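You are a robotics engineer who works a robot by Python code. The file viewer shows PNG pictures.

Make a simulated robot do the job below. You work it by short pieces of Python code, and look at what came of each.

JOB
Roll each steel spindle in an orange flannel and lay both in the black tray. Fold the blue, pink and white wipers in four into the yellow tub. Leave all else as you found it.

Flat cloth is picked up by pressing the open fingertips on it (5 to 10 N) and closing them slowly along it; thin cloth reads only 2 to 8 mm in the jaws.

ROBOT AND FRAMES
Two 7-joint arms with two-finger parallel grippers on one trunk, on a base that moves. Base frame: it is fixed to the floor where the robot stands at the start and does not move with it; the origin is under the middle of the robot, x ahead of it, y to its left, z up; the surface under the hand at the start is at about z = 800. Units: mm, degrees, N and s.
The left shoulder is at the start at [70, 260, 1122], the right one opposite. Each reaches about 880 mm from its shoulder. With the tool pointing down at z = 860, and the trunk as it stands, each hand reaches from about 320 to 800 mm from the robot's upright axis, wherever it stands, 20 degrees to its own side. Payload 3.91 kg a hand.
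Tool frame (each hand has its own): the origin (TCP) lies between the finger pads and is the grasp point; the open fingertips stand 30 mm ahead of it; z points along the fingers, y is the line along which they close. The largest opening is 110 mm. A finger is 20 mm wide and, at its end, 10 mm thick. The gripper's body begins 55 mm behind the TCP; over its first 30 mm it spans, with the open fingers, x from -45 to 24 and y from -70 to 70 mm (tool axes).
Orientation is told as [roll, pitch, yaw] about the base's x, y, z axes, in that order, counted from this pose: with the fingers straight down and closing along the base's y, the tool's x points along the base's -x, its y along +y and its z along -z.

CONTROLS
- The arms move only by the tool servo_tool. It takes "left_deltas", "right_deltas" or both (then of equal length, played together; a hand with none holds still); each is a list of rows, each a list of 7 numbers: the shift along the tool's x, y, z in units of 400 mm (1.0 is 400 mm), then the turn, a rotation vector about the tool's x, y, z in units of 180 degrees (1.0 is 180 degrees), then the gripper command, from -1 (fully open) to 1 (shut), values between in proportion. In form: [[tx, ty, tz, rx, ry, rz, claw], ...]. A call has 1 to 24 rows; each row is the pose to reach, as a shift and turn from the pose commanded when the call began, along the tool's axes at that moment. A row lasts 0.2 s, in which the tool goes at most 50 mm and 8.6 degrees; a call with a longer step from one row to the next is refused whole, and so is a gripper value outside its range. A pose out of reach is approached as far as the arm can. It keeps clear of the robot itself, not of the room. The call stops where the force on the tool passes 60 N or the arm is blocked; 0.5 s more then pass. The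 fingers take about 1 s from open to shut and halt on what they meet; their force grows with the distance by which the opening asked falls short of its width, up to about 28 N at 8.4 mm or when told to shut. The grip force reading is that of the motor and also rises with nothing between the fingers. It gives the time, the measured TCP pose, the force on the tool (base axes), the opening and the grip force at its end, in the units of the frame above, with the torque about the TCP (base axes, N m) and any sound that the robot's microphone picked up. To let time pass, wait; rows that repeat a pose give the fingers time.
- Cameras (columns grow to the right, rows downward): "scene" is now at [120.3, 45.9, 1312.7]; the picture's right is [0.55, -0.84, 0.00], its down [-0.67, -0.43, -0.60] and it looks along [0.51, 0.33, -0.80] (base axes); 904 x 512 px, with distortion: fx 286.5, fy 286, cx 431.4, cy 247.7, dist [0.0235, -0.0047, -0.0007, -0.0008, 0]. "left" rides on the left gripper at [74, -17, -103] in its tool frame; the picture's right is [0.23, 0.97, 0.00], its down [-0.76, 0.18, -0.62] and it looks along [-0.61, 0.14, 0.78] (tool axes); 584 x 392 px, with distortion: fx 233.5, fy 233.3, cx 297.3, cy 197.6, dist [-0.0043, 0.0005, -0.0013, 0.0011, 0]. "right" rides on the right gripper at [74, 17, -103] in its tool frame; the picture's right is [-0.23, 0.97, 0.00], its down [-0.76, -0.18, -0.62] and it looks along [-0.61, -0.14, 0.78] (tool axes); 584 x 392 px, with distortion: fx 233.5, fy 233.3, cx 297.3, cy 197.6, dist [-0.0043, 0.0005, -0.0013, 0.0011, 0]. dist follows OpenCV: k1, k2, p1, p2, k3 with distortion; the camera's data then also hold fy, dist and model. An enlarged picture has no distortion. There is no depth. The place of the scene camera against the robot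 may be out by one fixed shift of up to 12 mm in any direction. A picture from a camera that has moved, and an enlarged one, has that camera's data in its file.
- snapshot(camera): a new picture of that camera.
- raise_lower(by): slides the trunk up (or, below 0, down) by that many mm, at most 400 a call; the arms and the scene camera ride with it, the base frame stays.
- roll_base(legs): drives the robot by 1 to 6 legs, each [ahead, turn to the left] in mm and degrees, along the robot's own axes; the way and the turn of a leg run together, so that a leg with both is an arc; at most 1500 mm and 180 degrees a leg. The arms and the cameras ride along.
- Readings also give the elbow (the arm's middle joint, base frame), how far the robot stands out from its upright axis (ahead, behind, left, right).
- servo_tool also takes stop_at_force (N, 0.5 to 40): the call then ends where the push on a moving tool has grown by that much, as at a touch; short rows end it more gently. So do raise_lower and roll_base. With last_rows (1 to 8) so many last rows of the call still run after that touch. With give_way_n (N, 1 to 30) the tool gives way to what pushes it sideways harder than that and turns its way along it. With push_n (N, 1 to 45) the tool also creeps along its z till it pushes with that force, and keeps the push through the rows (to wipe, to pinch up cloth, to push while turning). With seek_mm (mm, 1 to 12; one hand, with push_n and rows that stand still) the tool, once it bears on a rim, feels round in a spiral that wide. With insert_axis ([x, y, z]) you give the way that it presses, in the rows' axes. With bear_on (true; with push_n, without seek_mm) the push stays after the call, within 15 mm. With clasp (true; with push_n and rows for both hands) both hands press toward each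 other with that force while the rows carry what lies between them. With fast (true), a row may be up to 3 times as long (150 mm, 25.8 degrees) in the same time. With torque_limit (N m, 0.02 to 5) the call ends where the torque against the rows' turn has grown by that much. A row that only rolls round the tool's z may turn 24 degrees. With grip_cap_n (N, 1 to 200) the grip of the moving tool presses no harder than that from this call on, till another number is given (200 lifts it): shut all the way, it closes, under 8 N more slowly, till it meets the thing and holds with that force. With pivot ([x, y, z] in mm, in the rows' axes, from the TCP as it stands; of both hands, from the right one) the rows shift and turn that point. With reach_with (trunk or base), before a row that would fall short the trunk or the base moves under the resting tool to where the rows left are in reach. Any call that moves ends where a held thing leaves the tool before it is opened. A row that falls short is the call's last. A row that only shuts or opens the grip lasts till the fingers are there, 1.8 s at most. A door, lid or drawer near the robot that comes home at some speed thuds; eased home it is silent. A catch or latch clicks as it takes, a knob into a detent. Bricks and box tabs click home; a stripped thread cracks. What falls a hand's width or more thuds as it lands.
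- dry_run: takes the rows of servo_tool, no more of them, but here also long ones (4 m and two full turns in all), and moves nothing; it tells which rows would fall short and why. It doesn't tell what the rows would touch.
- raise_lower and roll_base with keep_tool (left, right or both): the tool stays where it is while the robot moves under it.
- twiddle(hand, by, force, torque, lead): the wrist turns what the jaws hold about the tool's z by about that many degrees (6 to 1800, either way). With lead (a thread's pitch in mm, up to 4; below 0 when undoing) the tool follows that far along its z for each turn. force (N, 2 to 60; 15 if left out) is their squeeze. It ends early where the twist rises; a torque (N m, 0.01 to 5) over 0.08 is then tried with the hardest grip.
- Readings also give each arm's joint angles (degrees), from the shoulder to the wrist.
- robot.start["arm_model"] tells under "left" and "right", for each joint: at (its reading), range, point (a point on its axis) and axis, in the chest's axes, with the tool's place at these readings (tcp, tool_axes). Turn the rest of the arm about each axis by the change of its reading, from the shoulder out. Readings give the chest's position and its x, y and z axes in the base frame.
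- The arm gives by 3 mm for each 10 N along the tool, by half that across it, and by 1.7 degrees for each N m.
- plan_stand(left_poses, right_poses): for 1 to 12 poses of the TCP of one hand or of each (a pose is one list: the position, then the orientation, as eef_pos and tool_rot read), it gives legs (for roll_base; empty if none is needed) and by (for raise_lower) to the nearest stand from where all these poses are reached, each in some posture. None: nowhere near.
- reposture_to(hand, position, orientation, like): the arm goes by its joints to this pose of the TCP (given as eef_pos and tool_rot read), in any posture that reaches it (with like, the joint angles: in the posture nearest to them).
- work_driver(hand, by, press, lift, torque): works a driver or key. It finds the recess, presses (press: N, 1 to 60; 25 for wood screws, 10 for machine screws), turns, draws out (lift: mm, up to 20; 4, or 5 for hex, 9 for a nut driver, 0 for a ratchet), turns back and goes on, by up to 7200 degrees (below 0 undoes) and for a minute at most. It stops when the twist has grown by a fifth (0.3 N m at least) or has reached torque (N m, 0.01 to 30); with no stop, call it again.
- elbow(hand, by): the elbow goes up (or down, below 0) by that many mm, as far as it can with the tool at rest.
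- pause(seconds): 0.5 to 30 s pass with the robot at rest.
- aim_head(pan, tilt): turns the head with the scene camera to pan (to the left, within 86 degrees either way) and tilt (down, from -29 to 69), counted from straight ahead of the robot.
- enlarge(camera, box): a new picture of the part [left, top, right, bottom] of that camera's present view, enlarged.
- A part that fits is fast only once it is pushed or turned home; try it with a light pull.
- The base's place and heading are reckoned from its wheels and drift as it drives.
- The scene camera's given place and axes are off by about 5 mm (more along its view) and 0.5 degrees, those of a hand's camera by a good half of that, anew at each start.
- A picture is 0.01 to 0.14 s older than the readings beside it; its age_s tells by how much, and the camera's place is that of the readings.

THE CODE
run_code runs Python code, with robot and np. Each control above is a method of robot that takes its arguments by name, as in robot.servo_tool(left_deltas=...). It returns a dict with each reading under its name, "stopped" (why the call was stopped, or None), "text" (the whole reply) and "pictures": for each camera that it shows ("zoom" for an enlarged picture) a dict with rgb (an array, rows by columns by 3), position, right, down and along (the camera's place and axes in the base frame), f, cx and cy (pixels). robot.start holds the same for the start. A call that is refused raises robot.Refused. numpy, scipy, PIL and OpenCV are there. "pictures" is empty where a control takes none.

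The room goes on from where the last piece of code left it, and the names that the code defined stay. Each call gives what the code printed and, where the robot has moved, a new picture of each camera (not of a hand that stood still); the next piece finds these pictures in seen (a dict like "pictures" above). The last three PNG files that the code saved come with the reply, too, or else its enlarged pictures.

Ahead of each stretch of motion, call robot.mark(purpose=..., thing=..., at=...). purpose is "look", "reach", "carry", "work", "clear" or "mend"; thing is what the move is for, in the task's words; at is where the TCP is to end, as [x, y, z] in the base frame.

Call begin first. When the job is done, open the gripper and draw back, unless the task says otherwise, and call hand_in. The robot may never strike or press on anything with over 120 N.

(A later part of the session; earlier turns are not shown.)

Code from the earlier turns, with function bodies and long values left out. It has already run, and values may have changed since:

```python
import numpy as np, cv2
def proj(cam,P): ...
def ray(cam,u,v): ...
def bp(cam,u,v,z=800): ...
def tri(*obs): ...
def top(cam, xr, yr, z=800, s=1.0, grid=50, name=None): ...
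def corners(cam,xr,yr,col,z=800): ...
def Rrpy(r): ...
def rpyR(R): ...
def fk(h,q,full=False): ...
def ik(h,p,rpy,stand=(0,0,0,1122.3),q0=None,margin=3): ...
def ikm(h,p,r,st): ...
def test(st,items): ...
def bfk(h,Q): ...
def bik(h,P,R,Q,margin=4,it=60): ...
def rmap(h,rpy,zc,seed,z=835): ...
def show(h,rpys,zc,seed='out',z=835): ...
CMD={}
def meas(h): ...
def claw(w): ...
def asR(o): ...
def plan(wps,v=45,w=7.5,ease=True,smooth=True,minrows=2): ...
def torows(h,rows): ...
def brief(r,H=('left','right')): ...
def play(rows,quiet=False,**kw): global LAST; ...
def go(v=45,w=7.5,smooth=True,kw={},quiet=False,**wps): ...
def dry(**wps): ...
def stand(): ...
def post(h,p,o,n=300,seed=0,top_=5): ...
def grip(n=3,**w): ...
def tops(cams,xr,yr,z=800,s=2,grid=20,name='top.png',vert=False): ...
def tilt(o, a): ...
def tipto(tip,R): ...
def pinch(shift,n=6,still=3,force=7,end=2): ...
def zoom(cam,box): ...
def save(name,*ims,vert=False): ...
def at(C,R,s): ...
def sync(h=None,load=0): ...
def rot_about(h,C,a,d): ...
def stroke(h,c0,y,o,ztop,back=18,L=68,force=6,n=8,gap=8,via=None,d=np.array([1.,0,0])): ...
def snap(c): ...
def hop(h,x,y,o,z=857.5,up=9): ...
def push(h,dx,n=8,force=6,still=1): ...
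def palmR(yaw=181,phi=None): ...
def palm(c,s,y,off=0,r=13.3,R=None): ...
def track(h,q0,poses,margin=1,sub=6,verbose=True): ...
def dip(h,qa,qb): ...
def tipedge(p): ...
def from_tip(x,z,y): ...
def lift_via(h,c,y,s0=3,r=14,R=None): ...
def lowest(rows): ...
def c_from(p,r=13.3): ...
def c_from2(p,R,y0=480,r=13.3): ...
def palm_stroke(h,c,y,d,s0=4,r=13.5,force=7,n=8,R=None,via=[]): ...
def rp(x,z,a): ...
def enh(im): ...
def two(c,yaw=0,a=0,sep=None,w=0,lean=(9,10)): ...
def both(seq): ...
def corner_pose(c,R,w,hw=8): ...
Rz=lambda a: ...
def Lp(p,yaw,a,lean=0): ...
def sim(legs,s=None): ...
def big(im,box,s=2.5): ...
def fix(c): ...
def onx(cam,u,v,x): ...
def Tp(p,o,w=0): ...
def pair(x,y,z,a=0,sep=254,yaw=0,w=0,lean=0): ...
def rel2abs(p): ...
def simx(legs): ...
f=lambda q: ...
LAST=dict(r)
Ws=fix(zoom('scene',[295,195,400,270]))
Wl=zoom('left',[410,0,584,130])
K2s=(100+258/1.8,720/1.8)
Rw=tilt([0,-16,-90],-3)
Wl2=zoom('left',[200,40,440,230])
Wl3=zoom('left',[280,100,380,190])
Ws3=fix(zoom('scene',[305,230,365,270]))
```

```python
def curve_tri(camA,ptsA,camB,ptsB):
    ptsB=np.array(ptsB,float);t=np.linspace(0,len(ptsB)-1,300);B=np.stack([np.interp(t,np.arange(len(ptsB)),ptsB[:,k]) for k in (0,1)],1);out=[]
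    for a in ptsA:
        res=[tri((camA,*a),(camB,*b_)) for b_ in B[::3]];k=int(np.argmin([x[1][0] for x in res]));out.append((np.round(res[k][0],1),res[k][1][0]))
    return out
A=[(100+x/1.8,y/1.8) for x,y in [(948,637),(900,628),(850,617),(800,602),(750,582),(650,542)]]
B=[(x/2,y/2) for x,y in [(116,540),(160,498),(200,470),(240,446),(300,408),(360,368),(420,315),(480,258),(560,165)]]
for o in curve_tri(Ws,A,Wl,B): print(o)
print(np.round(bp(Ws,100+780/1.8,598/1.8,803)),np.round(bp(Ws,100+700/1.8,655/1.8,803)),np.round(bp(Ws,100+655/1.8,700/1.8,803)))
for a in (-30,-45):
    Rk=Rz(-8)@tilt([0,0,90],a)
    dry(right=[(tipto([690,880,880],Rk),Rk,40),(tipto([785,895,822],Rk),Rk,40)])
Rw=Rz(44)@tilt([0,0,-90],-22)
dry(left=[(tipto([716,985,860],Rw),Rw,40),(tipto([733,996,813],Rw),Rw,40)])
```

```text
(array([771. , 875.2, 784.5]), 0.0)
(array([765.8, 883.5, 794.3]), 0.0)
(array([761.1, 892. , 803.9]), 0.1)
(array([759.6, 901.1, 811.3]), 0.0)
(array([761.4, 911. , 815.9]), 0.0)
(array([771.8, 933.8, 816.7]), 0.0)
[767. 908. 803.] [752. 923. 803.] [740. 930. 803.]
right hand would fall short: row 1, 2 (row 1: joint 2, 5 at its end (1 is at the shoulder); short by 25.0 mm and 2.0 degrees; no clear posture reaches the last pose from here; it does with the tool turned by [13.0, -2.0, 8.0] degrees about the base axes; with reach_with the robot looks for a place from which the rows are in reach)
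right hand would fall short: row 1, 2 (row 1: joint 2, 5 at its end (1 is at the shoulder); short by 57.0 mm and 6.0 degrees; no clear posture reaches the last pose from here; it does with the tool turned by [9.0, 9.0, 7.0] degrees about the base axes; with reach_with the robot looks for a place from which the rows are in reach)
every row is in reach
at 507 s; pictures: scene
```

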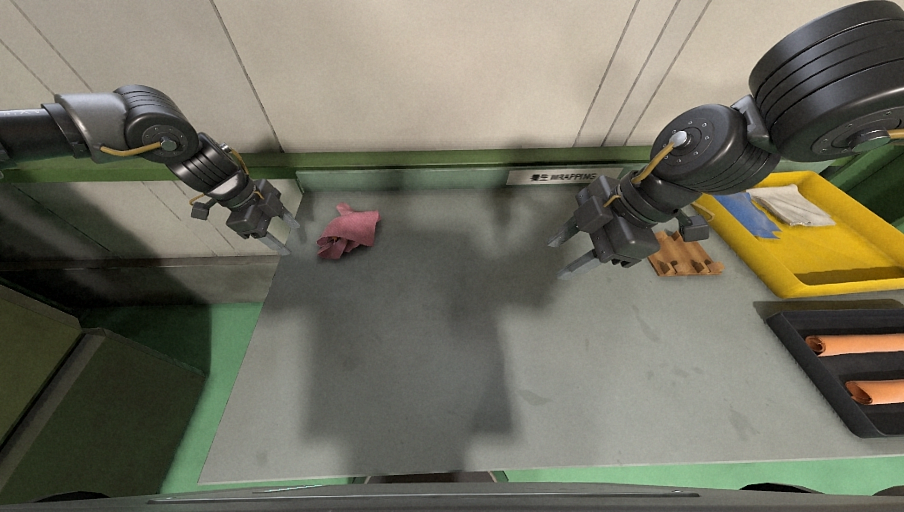

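```python
fw=Rz(44)@[1,0,0];lf=Rz(44)@[0,1,0];K2=np.array([716,999,827.5])
Rw=Rz(44)@tilt([0,-25,-90],-12)
T=K2+fw*8-lf*17;T[2]=816
wl=[(tipto(T-Rw[:,2]*42,Rw),Rw,32),(tipto(T,Rw),Rw,30)]
dry(left=wl)
r=go(left=wl,v=[25,12])
Wl2=zoom('left',[200,60,440,230]);save('z.png',enh(Wl2['rgb']))
Ws=zoom('scene',[270,200,400,290]);save('z1.png',enh(Ws['rgb']))
```

```text
every row is in reach
t 509.6 stopped None
 left [721.1, 997.7, 843.1] [13.3, -24.4, -51.6] F[-1.5, -0.5, -0.1] T[0.04, -0.21, 0.03] w31.6 g0.1 q[88, 45, -114, 105, -42, -23, 93]
  left joints allow a turn about the tool's z of: [270.0, -80.0] | stops so far: 1
at 510 s; pictures: scene, left, z.png, z1.png
```

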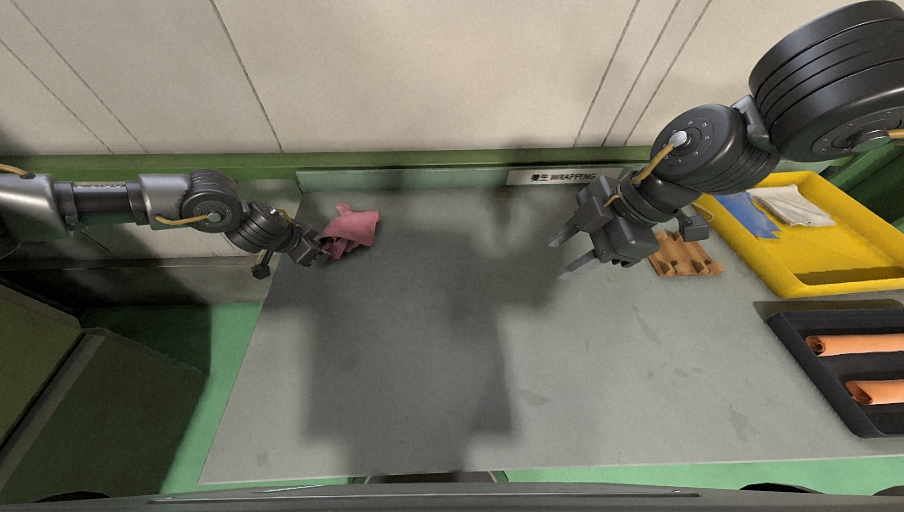

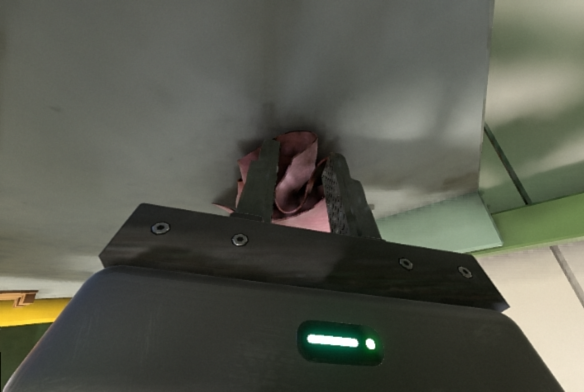

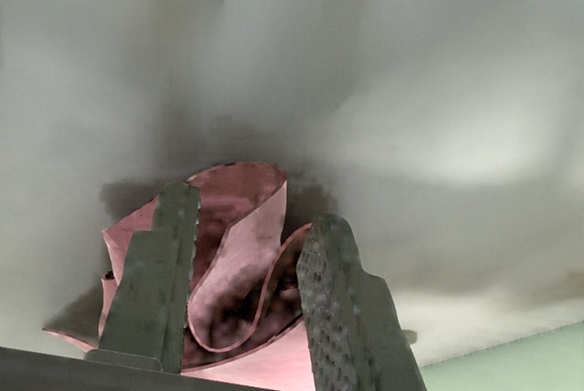

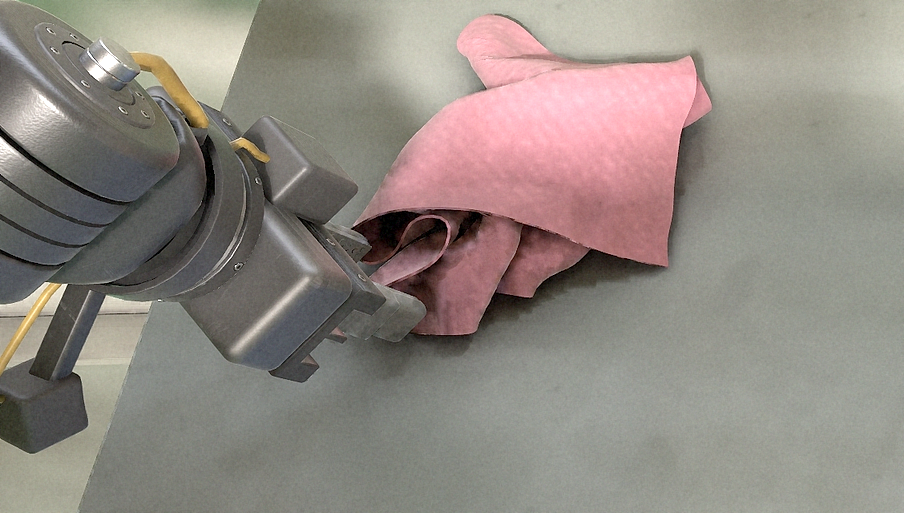

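```python
p,R=CMD['left'];sh=lf*3-fw*3
r=play({'left':[(p+sh*min(1,(k+1)/3),R,max(0,30*(1-(k+1)/6))) for k in range(9)]})
Wl2=zoom('left',[200,60,440,230]);save('z.png',enh(Wl2['rgb']))
```

```text
t 512.7 stopped None
 left [717.1, 997.3, 843.5] [13.2, -24.4, -51.6] F[-1.1, -0.4, -0.3] T[0.02, -0.18, 0.04] w1.9 g28.1 q[88, 46, -114, 106, -42, -24, 94]
  left joints allow a turn about the tool's z of: [270.0, -80.0] | stops so far: 1
at 513 s; pictures: scene, left, z.png
```

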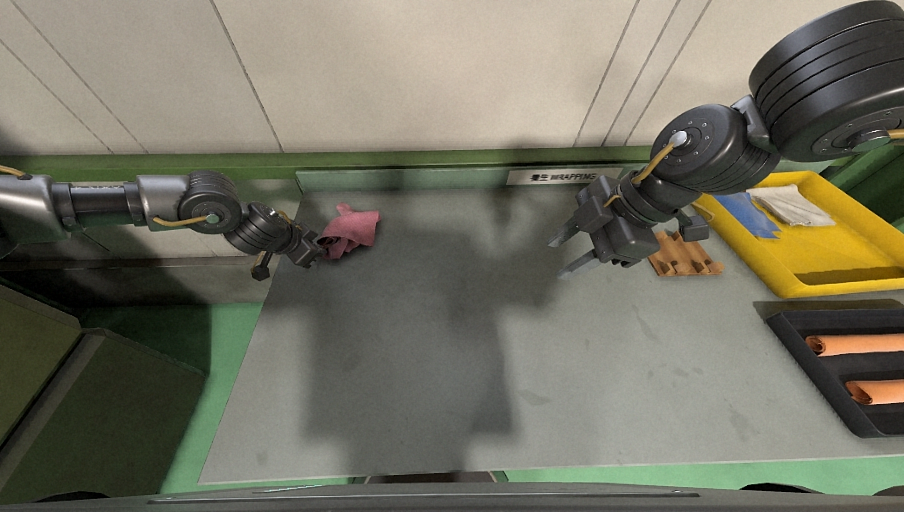

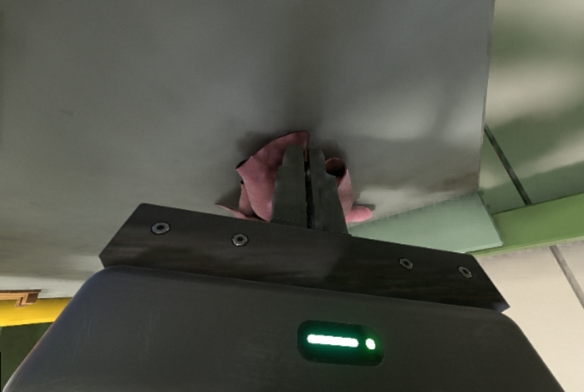

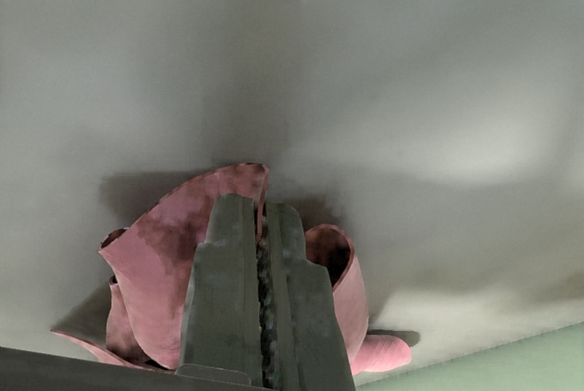

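```python
p,R=CMD['left']
R1=Rz(20)@tilt([0,-10,-90],-4);R2=tilt([0,12,-90],0)
wl=[(p+[-4,0,55],R,0),(tipto([690,930,980],R1),R1,0),(tipto([640,845,1050],R2),R2,0)]
dry(left=wl)
robot.mark(purpose='work',thing='pink wiper, shake out',at=[640,840,1280])
r=go(left=wl,v=[18,35,36],quiet=True)
r=robot.raise_lower(by=min(200,LAST['trunk travel left (down, up)'][1]-5));LAST=dict(r);sync();brief(r);print(r['chest position'])
r=robot.pause(seconds=1.5);LAST=dict(r)
Ws=fix(zoom('scene',[290,190,490,350]));Wl=zoom('left',[190,0,410,190]);Wr=zoom('right',[180,115,360,265])
save('z1.png',big(Ws,[200,0,700,512],2));save('z.png',big(Wl,[100,0,500,391],2),big(Wr,[150,0,450,391],2))
```

```text
every row is in reach
t 518.8 stopped None
 left [641.5, 838.3, 1279.0] [0.0, 12.2, -90.0] F[0.4, 0.4, 0.1] T[-0.06, 0.03, 0.04] w1.9 g28.5 q[127, 5, -119, 101, -72, 32, 89]
 right [549.7, 508.6, 1249.2] [-5.2, -20.1, 91.2] F[0.1, 0.0, -0.4] T[0.02, 0.01, 0.01] w49.5 g0.0 q[117, 50, -104, 137, -61, 12, 90]
  stops so far: 1
[147.2, 725.2, 1403.7]
at 521 s; pictures: scene, right, left, z1.png, z.png
```

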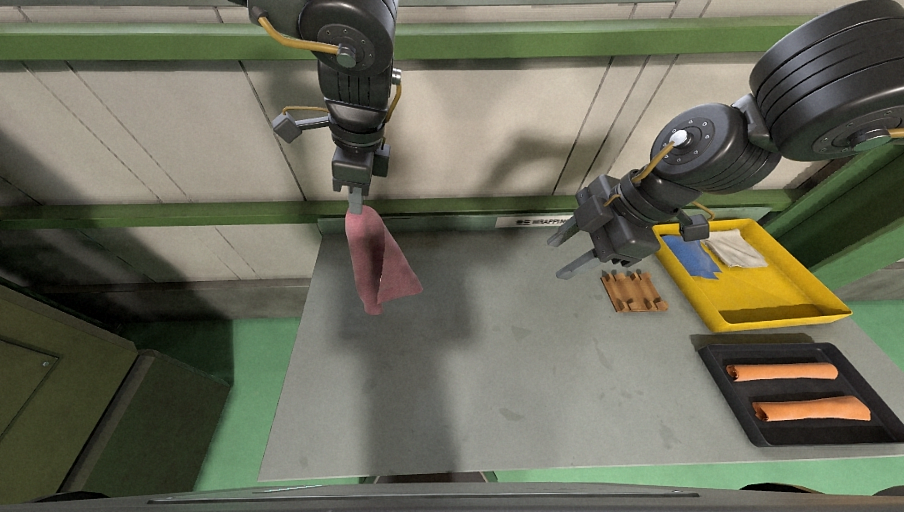

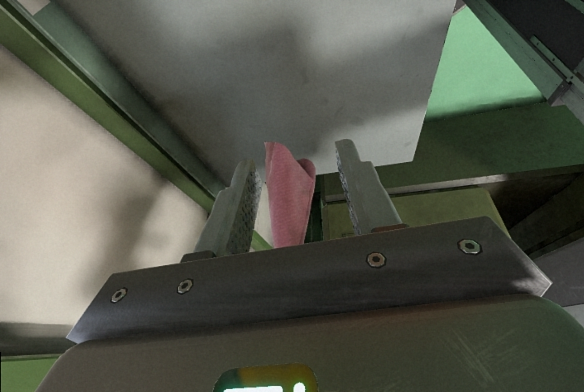

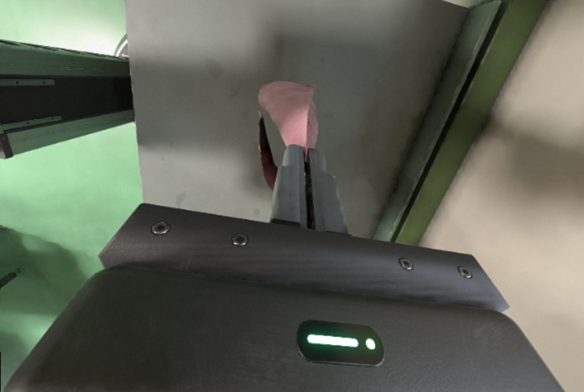

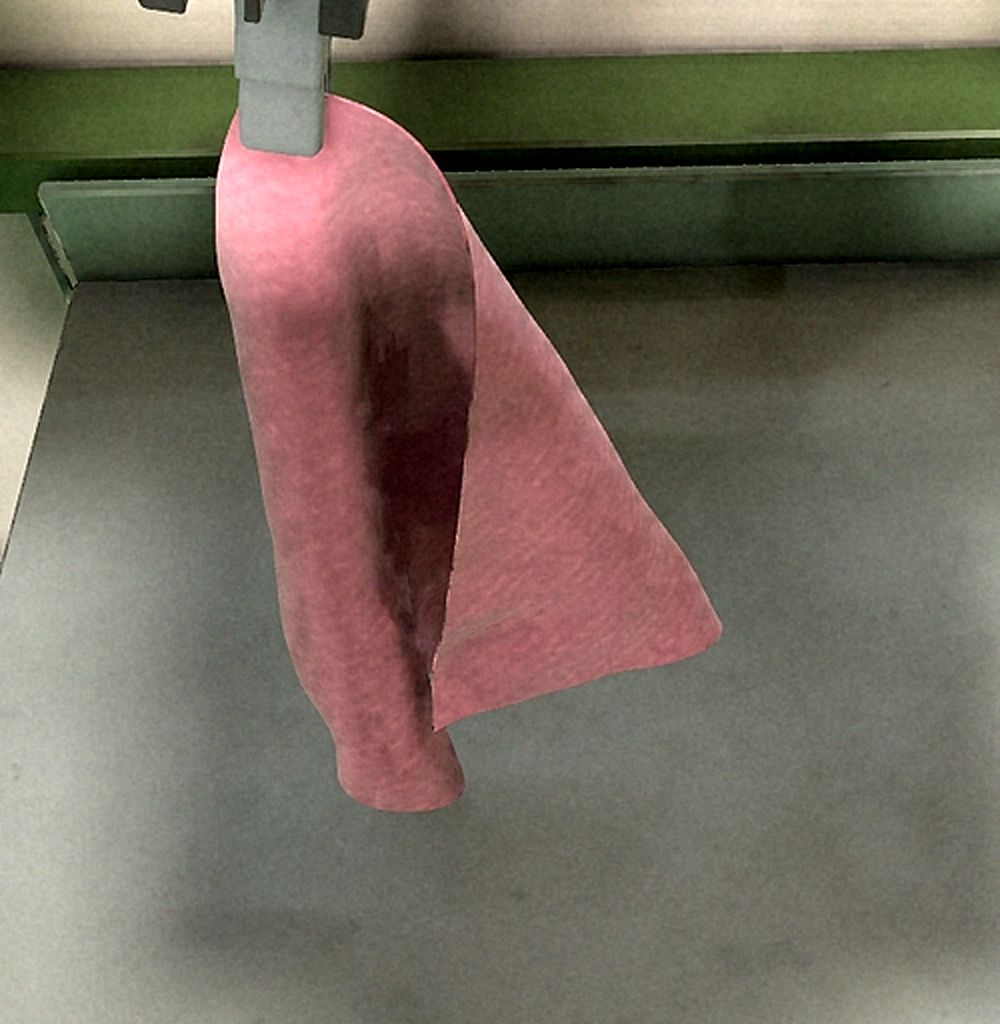

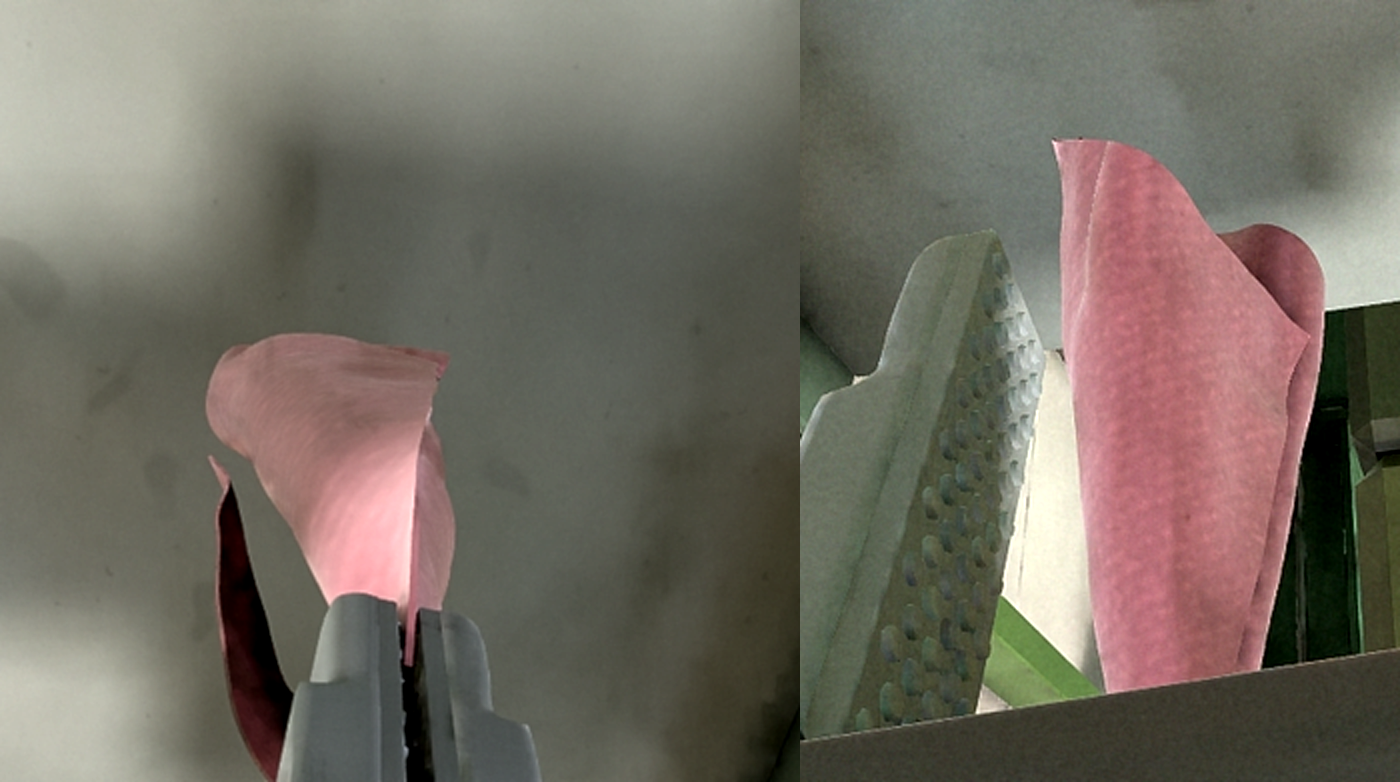

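```python
P,e=tri((Ws,417.5,365),(Wl,205,228.5),(Wr,404.5,168));print('K',P,e)
F_,e=tri((Ws,200+720/2,632/2),(Wr,150+(1112-800)/2,143/2));print('fold',F_,e)
pl,Rl=meas('left');G=pl+30*Rl[:,2];print(G,P-G)
for o in curve_tri(Ws,[(200+x/2,y/2) for x,y in [(480,711),(540,693),(600,676)]],Wr,[(150+(x-800)/2,y/2) for x,y in [(1309,336),(1260,282),(1215,232),(1180,180),(1150,152),(1112,142)]]): print('c',o)
for o in curve_tri(Ws,[(200+x/2,y/2) for x,y in [(432,680),(448,600),(465,480)]],Wr,[(150+(x-800)/2,y/2) for x,y in [(1309,336),(1287,385),(1280,450),(1262,560),(1242,665)]]): print('U',o)
for rot in (70,85,100):
    Rn=Rz(rot)@Rl;print('rot',rot)
    track('left',LAST['left_joint angles'],[(tipto([700,800,1250],Rz(rot/2)@Rl),Rz(rot/2)@Rl),(tipto([740,760,1250],Rn),Rn)])
for yw in (10,25,40):
    Rg=asR([0,-80,yw]);print('yaw',yw)
    track('right',LAST['right_joint angles'],[(tipto([620,600,1110],asR([0,-50,(90+yw)/2])),[0,-50,(90+yw)/2]),(tipto([660,690,1020],Rg),Rg),(tipto([730,710,1010],Rg),Rg)])
```

```text
K [ 588.9  837.5 1009.2] [2.3, 1.4, 1.4]
fold [647.4 737.4 976.6] [2.6, 2.6]
[ 640.7  844.5 1250.2] [ -51.8   -7.  -241. ]
c (array([ 587.2,  818.3, 1023.1]), 0.0)
c (array([ 597. ,  798.8, 1017.4]), 0.0)
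c (array([ 603.5,  778.1, 1017.4]), 0.0)
U (array([ 595.7,  834.8, 1029.4]), 0.1)
U (array([ 600.4,  823.5, 1075.2]), 0.0)
U (array([ 606.9,  810.9, 1134.2]), 0.2)
rot 70
[ 704.  795. 1279.] err 0.0 [ 121.   -7. -125.   69.  -79.   45.  101.] elbow [ 546.  913. 1578.]
[ 746.  758. 1279.] err 15.4 [ 113.  -22. -146.   37.  -83.   70.  113.] elbow [ 543.  828. 1517.]
rot 85
[ 704.  795. 1279.] err 0.0 [ 120.   -7. -125.   68.  -81.   46.  107.] elbow [ 548.  914. 1574.]
[ 746.  759. 1279.] err 0.0 [ 115.  -20. -146.   41.  -77.   72.  135.] elbow [ 546.  843. 1528.]
rot 100
[ 705.  796. 1279.] err 0.0 [ 119.   -7. -124.   66.  -82.   47.  112.] elbow [ 551.  917. 1570.]
[ 746.  761. 1279.] err 0.0 [ 113.  -17. -138.   39.  -83.   67.  145.] elbow [ 553.  857. 1525.]
yaw 10
[ 605.  582. 1129.] err 0.0 [  79.   52. -104.  134.  -24.  -36.   93.] elbow [ 468.  185. 1349.]
[ 631.  685. 1025.] err 0.0 [ 19.  13. -84. 104.  73. -30.   4.] elbow [ 344.  407. 1051.]
[ 701.  705. 1015.] err 0.0 [ 26.  10. -81.  90.  62. -33.  17.] elbow [ 387.  428. 1066.]
yaw 25
[ 608.  581. 1129.] err 0.0 [  81.   53. -104.  131.  -23.  -25.   87.] elbow [ 462.  179. 1355.]
[ 633.  678. 1025.] err 0.0 [ 29.  26. -93. 108.  58. -31.  22.] elbow [ 387.  330. 1092.]
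[ 703.  698. 1015.] err 0.0 [ 35.  22. -91.  95.  47. -31.  35.] elbow [ 426.  355. 1107.]
yaw 40
[ 610.  579. 1129.] err 0.0 [  82.   54. -104.  127.  -24.  -15.   81.] elbow [ 460.  177. 1361.]
[ 637.  671. 1025.] err 0.0 [ 38.  34. -98. 108.  40. -22.  38.] elbow [ 417.  278. 1142.]
[ 707.  691. 1015.] err 0.0 [ 43.  29. -96.  95.  33. -19.  49.] elbow [ 453.  311. 1150.]
at 521 s; pictures: none, as the robot has not moved
```

```python
ROT=105;G2=np.array([680,810,1250.])
Rn=Rz(ROT)@tilt([0,9,-90],0)
Pn=G2+Rz(ROT)@(P-G);print(Pn)
Rg=asR([0,-80,-78+ROT])
wl=[(tipto([665,828,1250],Rz(ROT/2)@Rl),Rz(ROT/2)@Rl,0),(tipto(G2,Rn),Rn,0)]
wr=[Tp([585,600,1130],[0,-52,62],60),(tipto(Pn+[0,0,20]-Rg[:,2]*65,Rg),Rg,60)]
wl2=[wl[-1],Tp([665,825,1245],[0,0,-15]),Tp([630,838,1225],[0,-14,-55]),Tp([580,845,1200],[0,-24,-90])]
wr2=[(tipto(Pn+[0,0,12]+Rg[:,2]*22,Rg),Rg,0),Tp([670,700,1050],[0,-62,50]),Tp([615,635,1120],[0,-32,75]),Tp([580,605,1200],[0,-6,90])]
dry(left=wl+wl2,right=wr+wr2)
print([round(np.linalg.norm((a[0]+30*a[1][:,2])-(b_[0]+30*b_[1][:,2]))) for a,b_ in zip(wl2,wr2)])
_=track('left',LAST['left_joint angles'],[(p,R) for p,R,w in wl+wl2]);_=track('right',LAST['right_joint angles'],[(p,R) for p,R,w in wr+wr2])
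```

```text
[ 700.2  761.8 1009. ]
every row is in reach
[239, 232, 229, 240]
[ 670.  824. 1279.] err 0.0 [ 121.    3. -118.   83.  -80.   41.  125.] elbow [ 550.  975. 1584.]
[ 685.  811. 1280.] err 14.0 [ 115.    7. -109.   76.  -83.   38.  171.] elbow [ 563. 1004. 1557.]
[ 685.  811. 1280.] err 60.8 [ 115.    7. -109.   76.  -83.   38.  171.] elbow [ 563. 1004. 1557.]
[ 665.  825. 1275.] err 18.0 [ 116.   13. -104.   96.  -79.   24.  158.] elbow [ 557. 1042. 1562.]
[ 626.  844. 1254.] err 0.0 [ 114.   27. -102.  119.  -67.   10.  130.] elbow [ 539. 1128. 1544.]
[ 580.  857. 1227.] err 0.0 [ 108.   38. -101.  127.  -57.   11.   93.] elbow [ 519. 1196. 1496.]
[ 574.  579. 1148.] err 0.0 [  81.   57. -104.  136.  -22.  -24.   84.] elbow [ 443.  163. 1361.]
[ 617.  719. 1046.] err 0.0 [ 25.  20. -89. 111.  57. -33.  13.] elbow [ 374.  362. 1074.]
[ 693.  758. 1022.] err 0.0 [ 32.  14. -86.  93.  45. -31.  29.] elbow [ 418.  404. 1088.]
[ 653.  680. 1064.] err 0.0 [ 50.  38. -86. 116.  -5. -35.  63.] elbow [ 463.  257. 1203.]
[ 611.  620. 1145.] err 0.0 [ 85.  38. -90. 122. -58.  -9.  95.] elbow [ 532.  255. 1376.]
[ 580.  602. 1230.] err 0.0 [106.  24. -92. 122. -80.  14.  99.] elbow [ 561.  339. 1500.]
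at 522 s; pictures: scene
```

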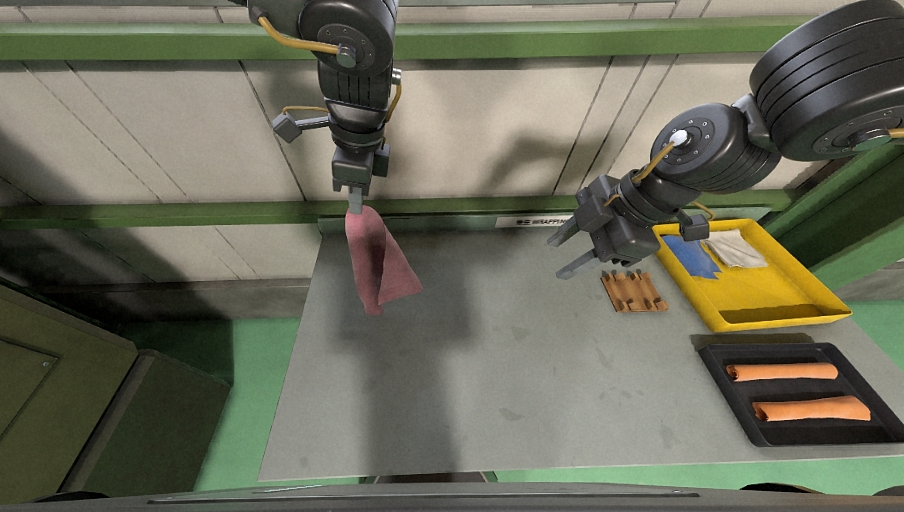

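```python
ROT=100
Rn=Rz(ROT)@tilt([0,9,-90],0);Pn=G2+Rz(ROT)@(P-G);Rg=asR([0,-80,-78+ROT])
wl=[(tipto([665,828,1250],Rz(ROT/2)@Rl),Rz(ROT/2)@Rl,0),(tipto(G2,Rn),Rn,0)]
wr=[Tp([585,600,1130],[0,-52,60],60),(tipto(Pn+[0,0,20]-Rg[:,2]*60,Rg),Rg,60)]
robot.mark(purpose='reach',thing='pink wiper, second corner',at=list(Pn))
r=go(left=wl,right=wr,v=35,w=7)
r=robot.pause(seconds=1.5);LAST=dict(r)
Ws=fix(zoom('scene',[320,180,500,330]));Wl=zoom('left',[190,20,410,220]);Wr=zoom('right',[180,0,420,200])
save('z1.png',big(Ws,[150,0,750,512],2));save('z.png',big(Wl,[100,0,500,391],2),big(Wr,[100,0,500,391],2))
```

```text
t 526.1 stopped None
 left [683.8, 811.2, 1279.9] [-0.3, 9.2, 9.8] F[0.3, 0.3, -0.2] T[-0.04, 0.05, -0.04] w1.9 g28.4 q[117, 8, -112, 82, -77, 38, 172]
 right [613.1, 727.2, 1044.3] [0.1, -79.8, 21.9] F[-0.2, -0.6, -0.4] T[0.03, -0.07, 0.07] w59.5 g0.0 q[21, 15, -86, 109, 62, -32, 6]
  left joints allow a turn about the tool's z of: [360.0, 0.0] | right joints allow a turn about the tool's z of: [180.0, -180.0] | stops so far: 1
at 528 s; pictures: scene, right, left, z1.png, z.png
```

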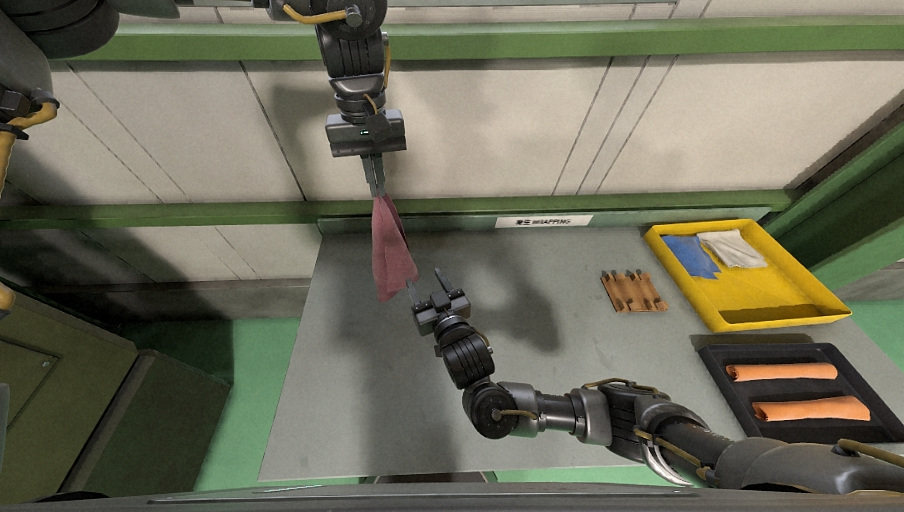

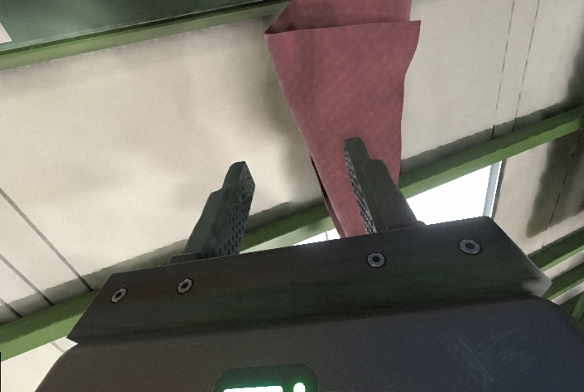

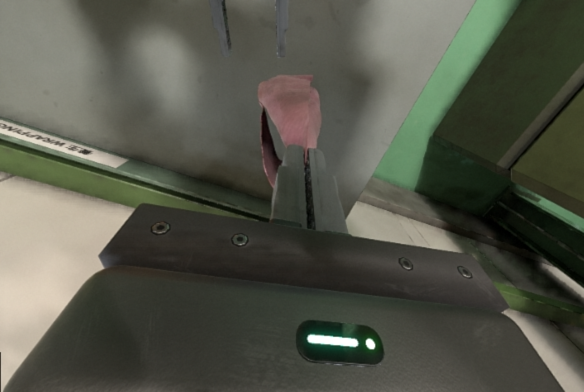

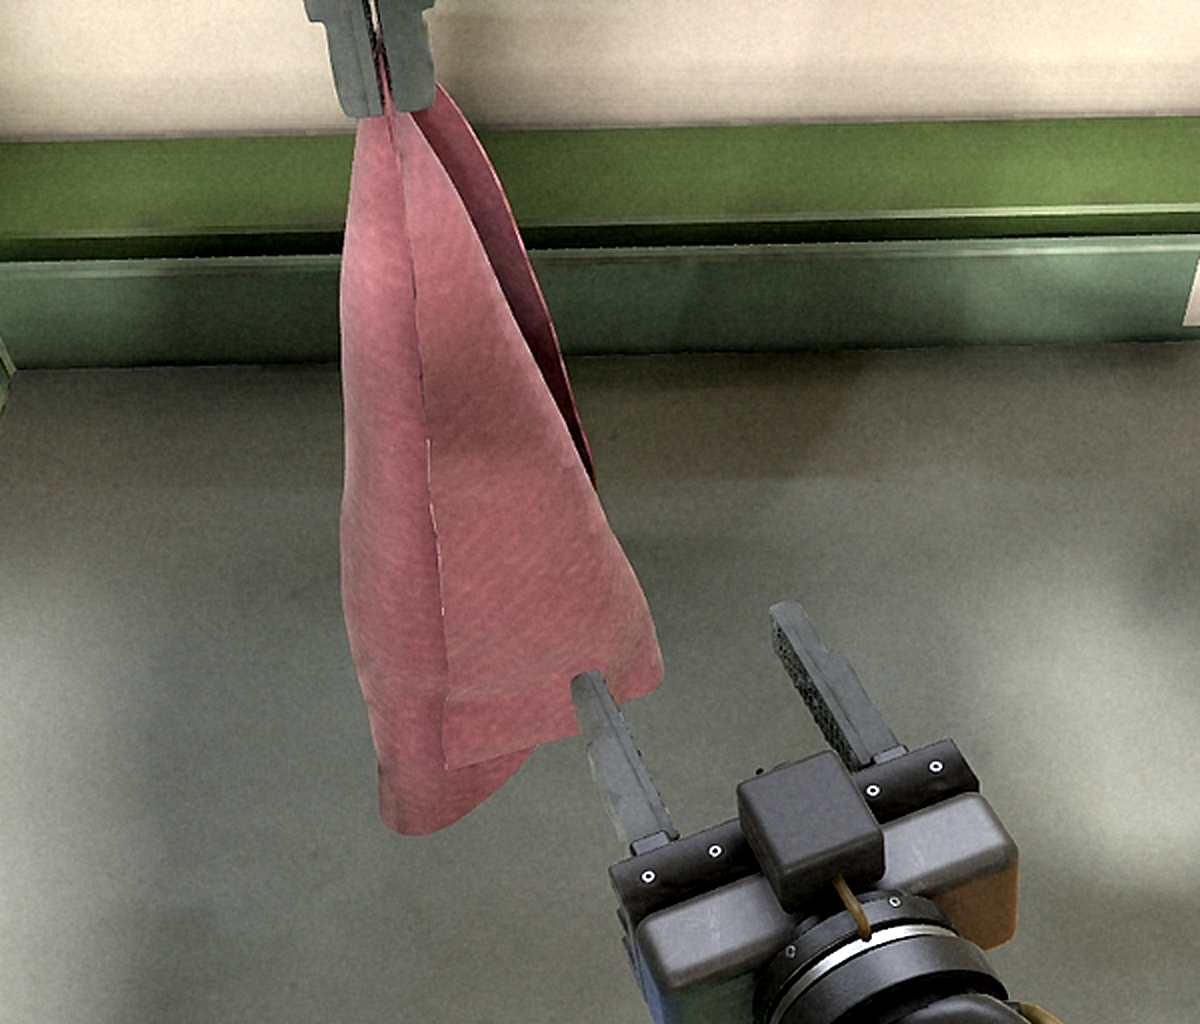

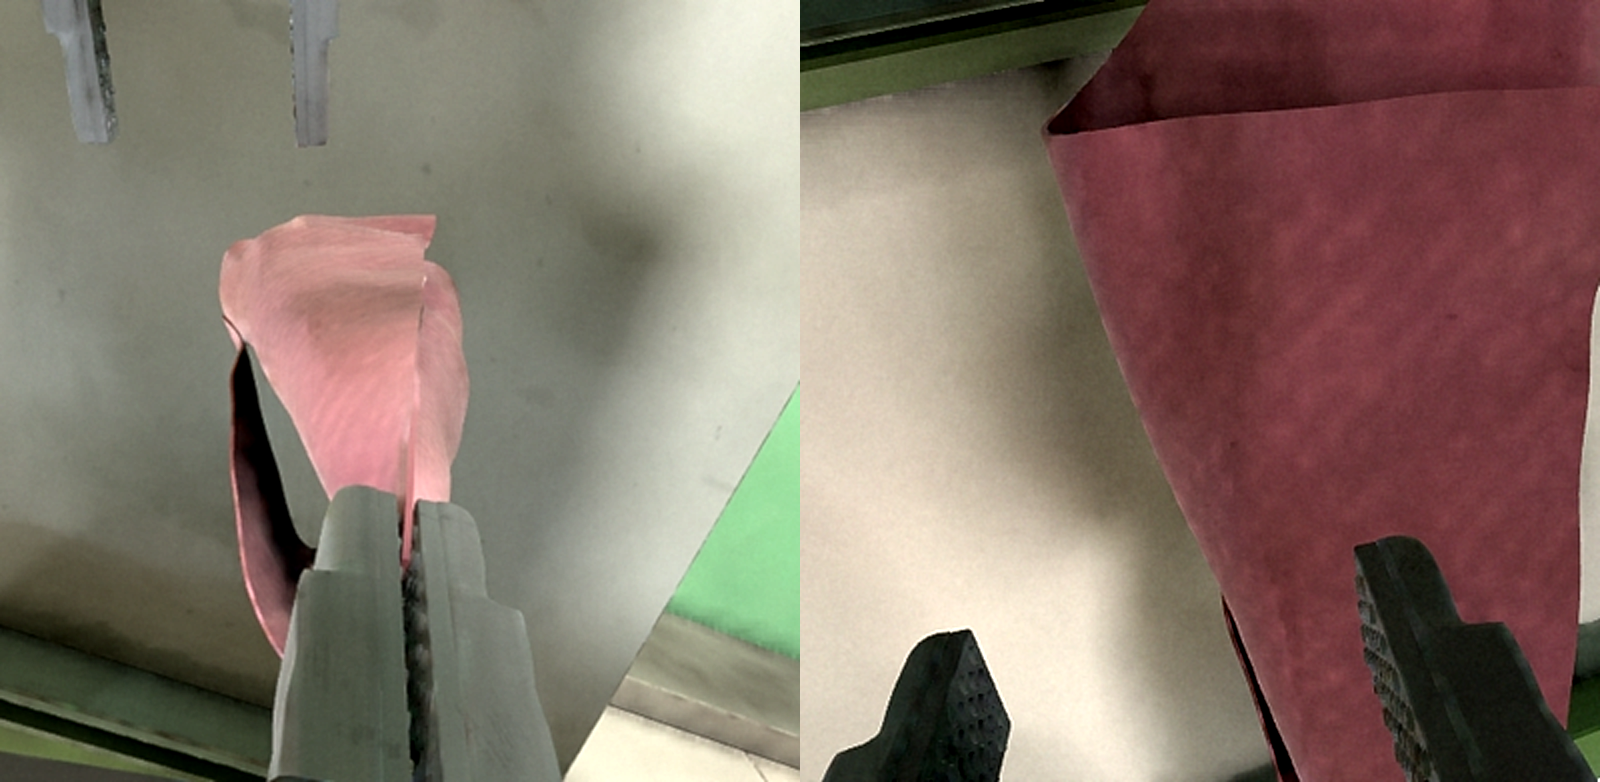

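```python
s=lambda x,y:(Ws,150+x/2,y/2);l=lambda x,y:(Wl,100+x/2,y/2);rr=lambda x,y:(Wr,100+(x-800)/2,y/2)
print('flute end',tri(s(662,672),rr(1045,130)),tri(s(662,672),l(232,245)))
print('Q',tri(s(445,768),l(435,215)))
pl,Rl=meas('left');G=pl+30*Rl[:,2];print(G)
o,d=ray(*l(222,316))
for z in (1000,1010,1020): print('K',np.round(o+d*(z-o[2])/d[2]))
for o_ in curve_tri(Ws,[s(*p)[1:] for p in [(595,480),(570,390),(545,320),(500,190)]],Wl,[l(*p)[1:] for p in [(222,316),(243,345),(231,380),(231,460),(240,560),(262,620),(282,660)]]): print('U',o_)
for o_ in curve_tri(Ws,[s(*p)[1:] for p in [(648,610),(620,545),(595,485),(550,390)]],Wr,[rr(*p)[1:] for p in [(1045,130),(1100,300),(1160,460),(1222,590),(1290,780)]]): print('flute side',o_)
Wl3=zoom('left',[240,85,320,185]);save('z.png',big(Wl3,[100,0,500,391],2.4))
```

```text
flute end (array([684.1, 750.2, 962.4]), [1.5, 1.5]) (array([670.2, 752.4, 983.1]), [1.8, 1.8])
Q (array([628.3, 825.2, 988.7]), [0.5, 0.5])
[ 679.3  810.3 1251.1]
K [ 694.  760. 1000.]
K [ 692.  760. 1010.]
K [ 691.  761. 1020.]
U (array([ 683.3,  769.5, 1082.4]), 0.1)
U (array([ 674.1,  773.3, 1139.3]), 0.0)
U (array([ 710.3,  783.6, 1131.2]), 0.0)
U (array([ 714. ,  792.8, 1184.8]), 0.1)
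flute side (array([ 665.6,  753.7, 1031.6]), 0.0)
flute side (array([ 671.6,  761.5, 1062. ]), 0.5)
flute side (array([ 693.5,  769.6, 1067. ]), 1.4)
flute side (array([ 710.9,  781.3, 1097.5]), 3.6)
at 528 s; pictures: z.png
```

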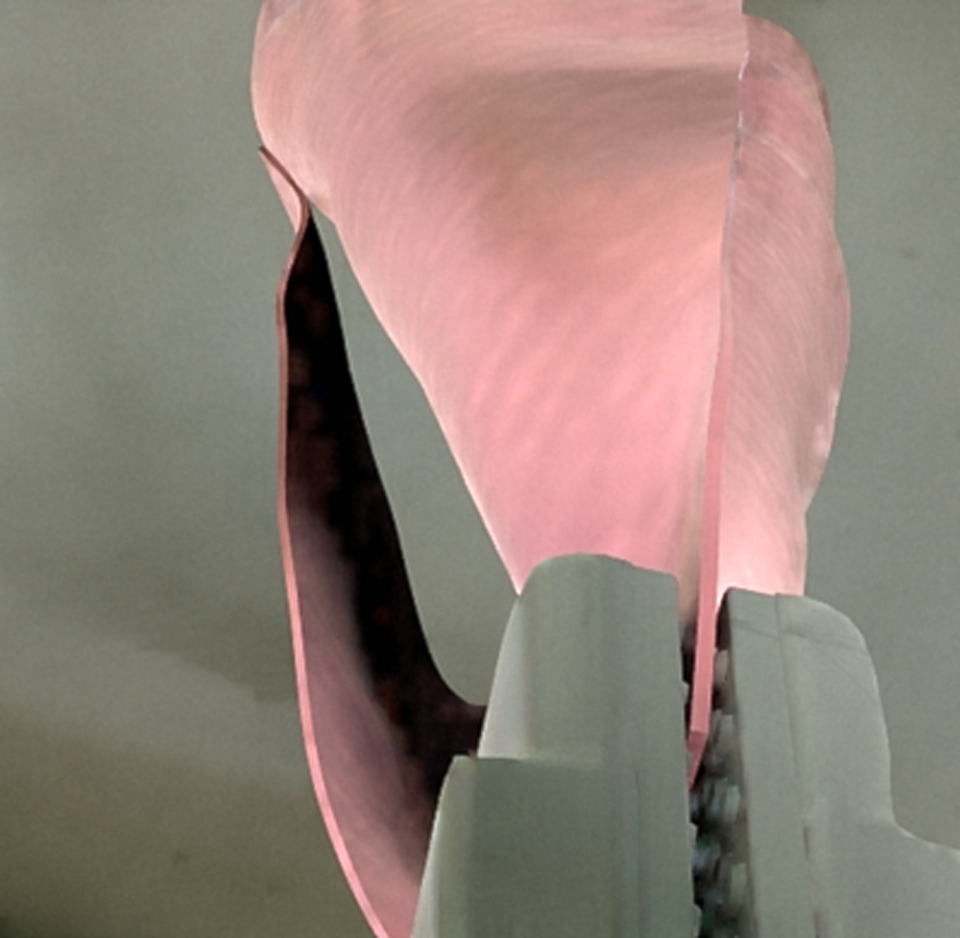

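```python
for yaw,ln,x in ((0,37,640),(0,37,600),(-15,37,620),(-30,35,620)):
    Rn2=asR([0,ln,yaw]);print(yaw,ln,x,end=': ');dry(left=[(tipto([x,825,1250],Rn2),Rn2,0)])
    print(post('left',tipto([x,825,1250],Rn2),Rn2,n=150,top_=2))
```

```text
0 37 640: every row is in reach
[([106.0, 3.0, -145.0, 57.0, 82.0, 112.0, -70.0], -6.1, [441.0, 262.0, 80.0]), ([106.0, 3.0, -145.0, 57.0, 82.0, 112.0, -70.0], -6.1, [441.0, 262.0, 80.0])]
0 37 600: every row is in reach
[([122.0, -1.0, -136.0, 81.0, -64.0, 74.0, 160.0], 11.4, [402.0, 234.0, 182.0]), ([122.0, -1.0, -136.0, 81.0, -63.0, 75.0, 160.0], 11.3, [402.0, 234.0, 182.0])]
-15 37 620: every row is in reach
[([120.0, -14.0, -145.0, 68.0, -82.0, 80.0, 120.0], -20.5, [398.0, 153.0, 158.0]), ([120.0, -14.0, -145.0, 68.0, -82.0, 80.0, 120.0], -20.5, [398.0, 153.0, 158.0])]
-30 35 620: every row is in reach
[([122.0, -17.0, -145.0, 71.0, -82.0, 74.0, 113.0], -6.1, [384.0, 132.0, 170.0]), ([122.0, -17.0, -145.0, 71.0, -82.0, 74.0, 113.0], -6.1, [384.0, 132.0, 170.0])]
at 528 s; pictures: scene
```

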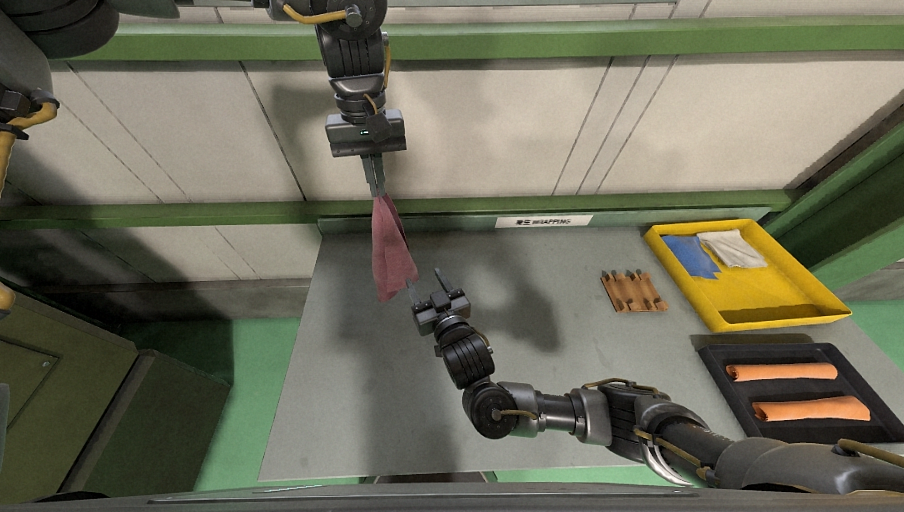

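```python
Rn2=asR([0,37,3]);Rg=asR([0,-80,55])
wl=[(tipto([665,818,1250],asR([0,18,7])),[0,18,7],0),(tipto([610,828,1250],Rn2),Rn2,0)]
wr=[Tp([612,690,1035],[0,-80,38],56),(tipto([590,675,1030],Rg),Rg,50)]
dry(left=wl,right=wr)
r=go(left=wl,right=wr,v=22,w=5)
r=robot.pause(seconds=1.5);LAST=dict(r)
Ws=fix(zoom('scene',[300,190,500,360]));Wl=snap('left');Wr=snap('right')
save('z1.png',big(Ws,[150,0,750,512],2))
```

```text
every row is in reach
t 530.1 stopped None
 left [626.9, 829.2, 1274.5] [-0.2, 37.0, 3.2] F[1.6, 1.2, -1.0] T[-0.12, 0.25, 0.07] w1.9 g28.0 q[119, 1, -132, 77, -74, 73, 154]
 right [572.2, 650.2, 1035.2] [0.1, -79.9, 55.0] F[-0.1, 0.1, 0.6] T[-0.06, 0.04, -0.02] w50.5 g0.1 q[36, 45, -96, 116, 26, -10, 39]
  left joints allow a turn about the tool's z of: [350.0, -20.0] | right joints allow a turn about the tool's z of: [130.0, -210.0] | stops so far: 1
at 532 s; pictures: scene, right, left, z1.png
```

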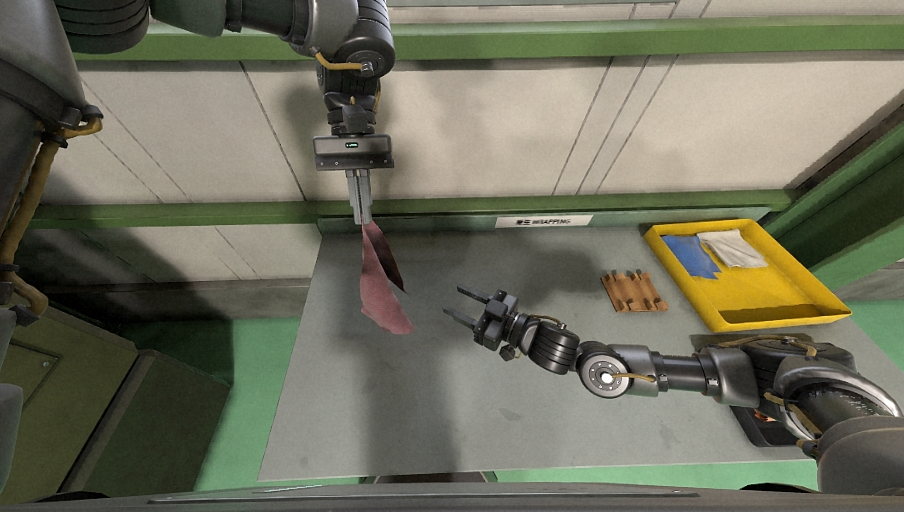

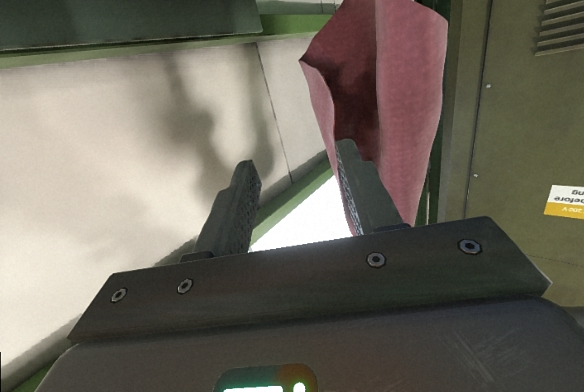

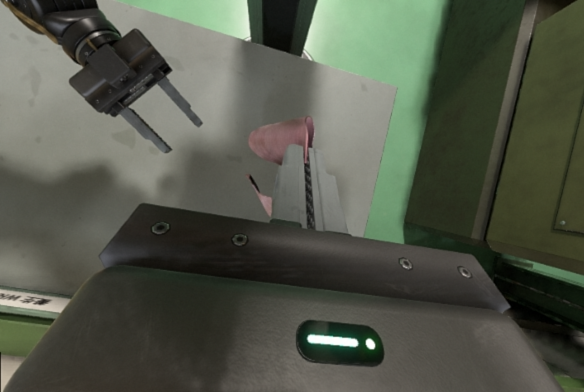

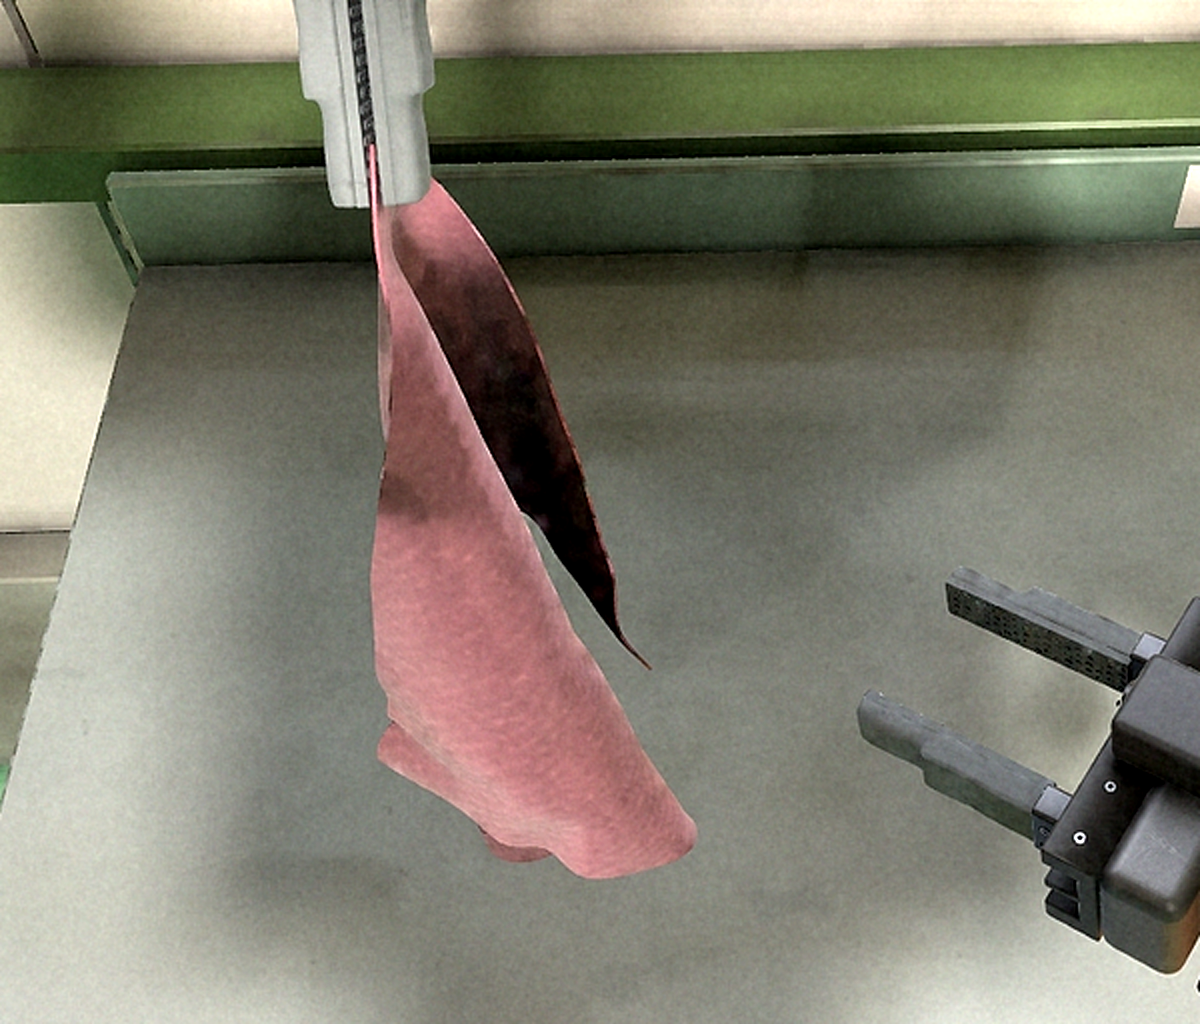

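```python
Wr=zoom('right',[250,20,430,200]);Wl=zoom('left',[220,140,310,230]);save('z.png',big(Wl,[100,0,500,391],2),big(Wr,[0,0,584,391],2))
P,e=tri((Ws,150+651/2,668/2),(snap('left'),249,175),(snap('right'),299,61));print(P,e)
```

```text
[622.7 771.7 969.1] [7.2, 10.7, 17.6]
at 536 s; pictures: z.png
```

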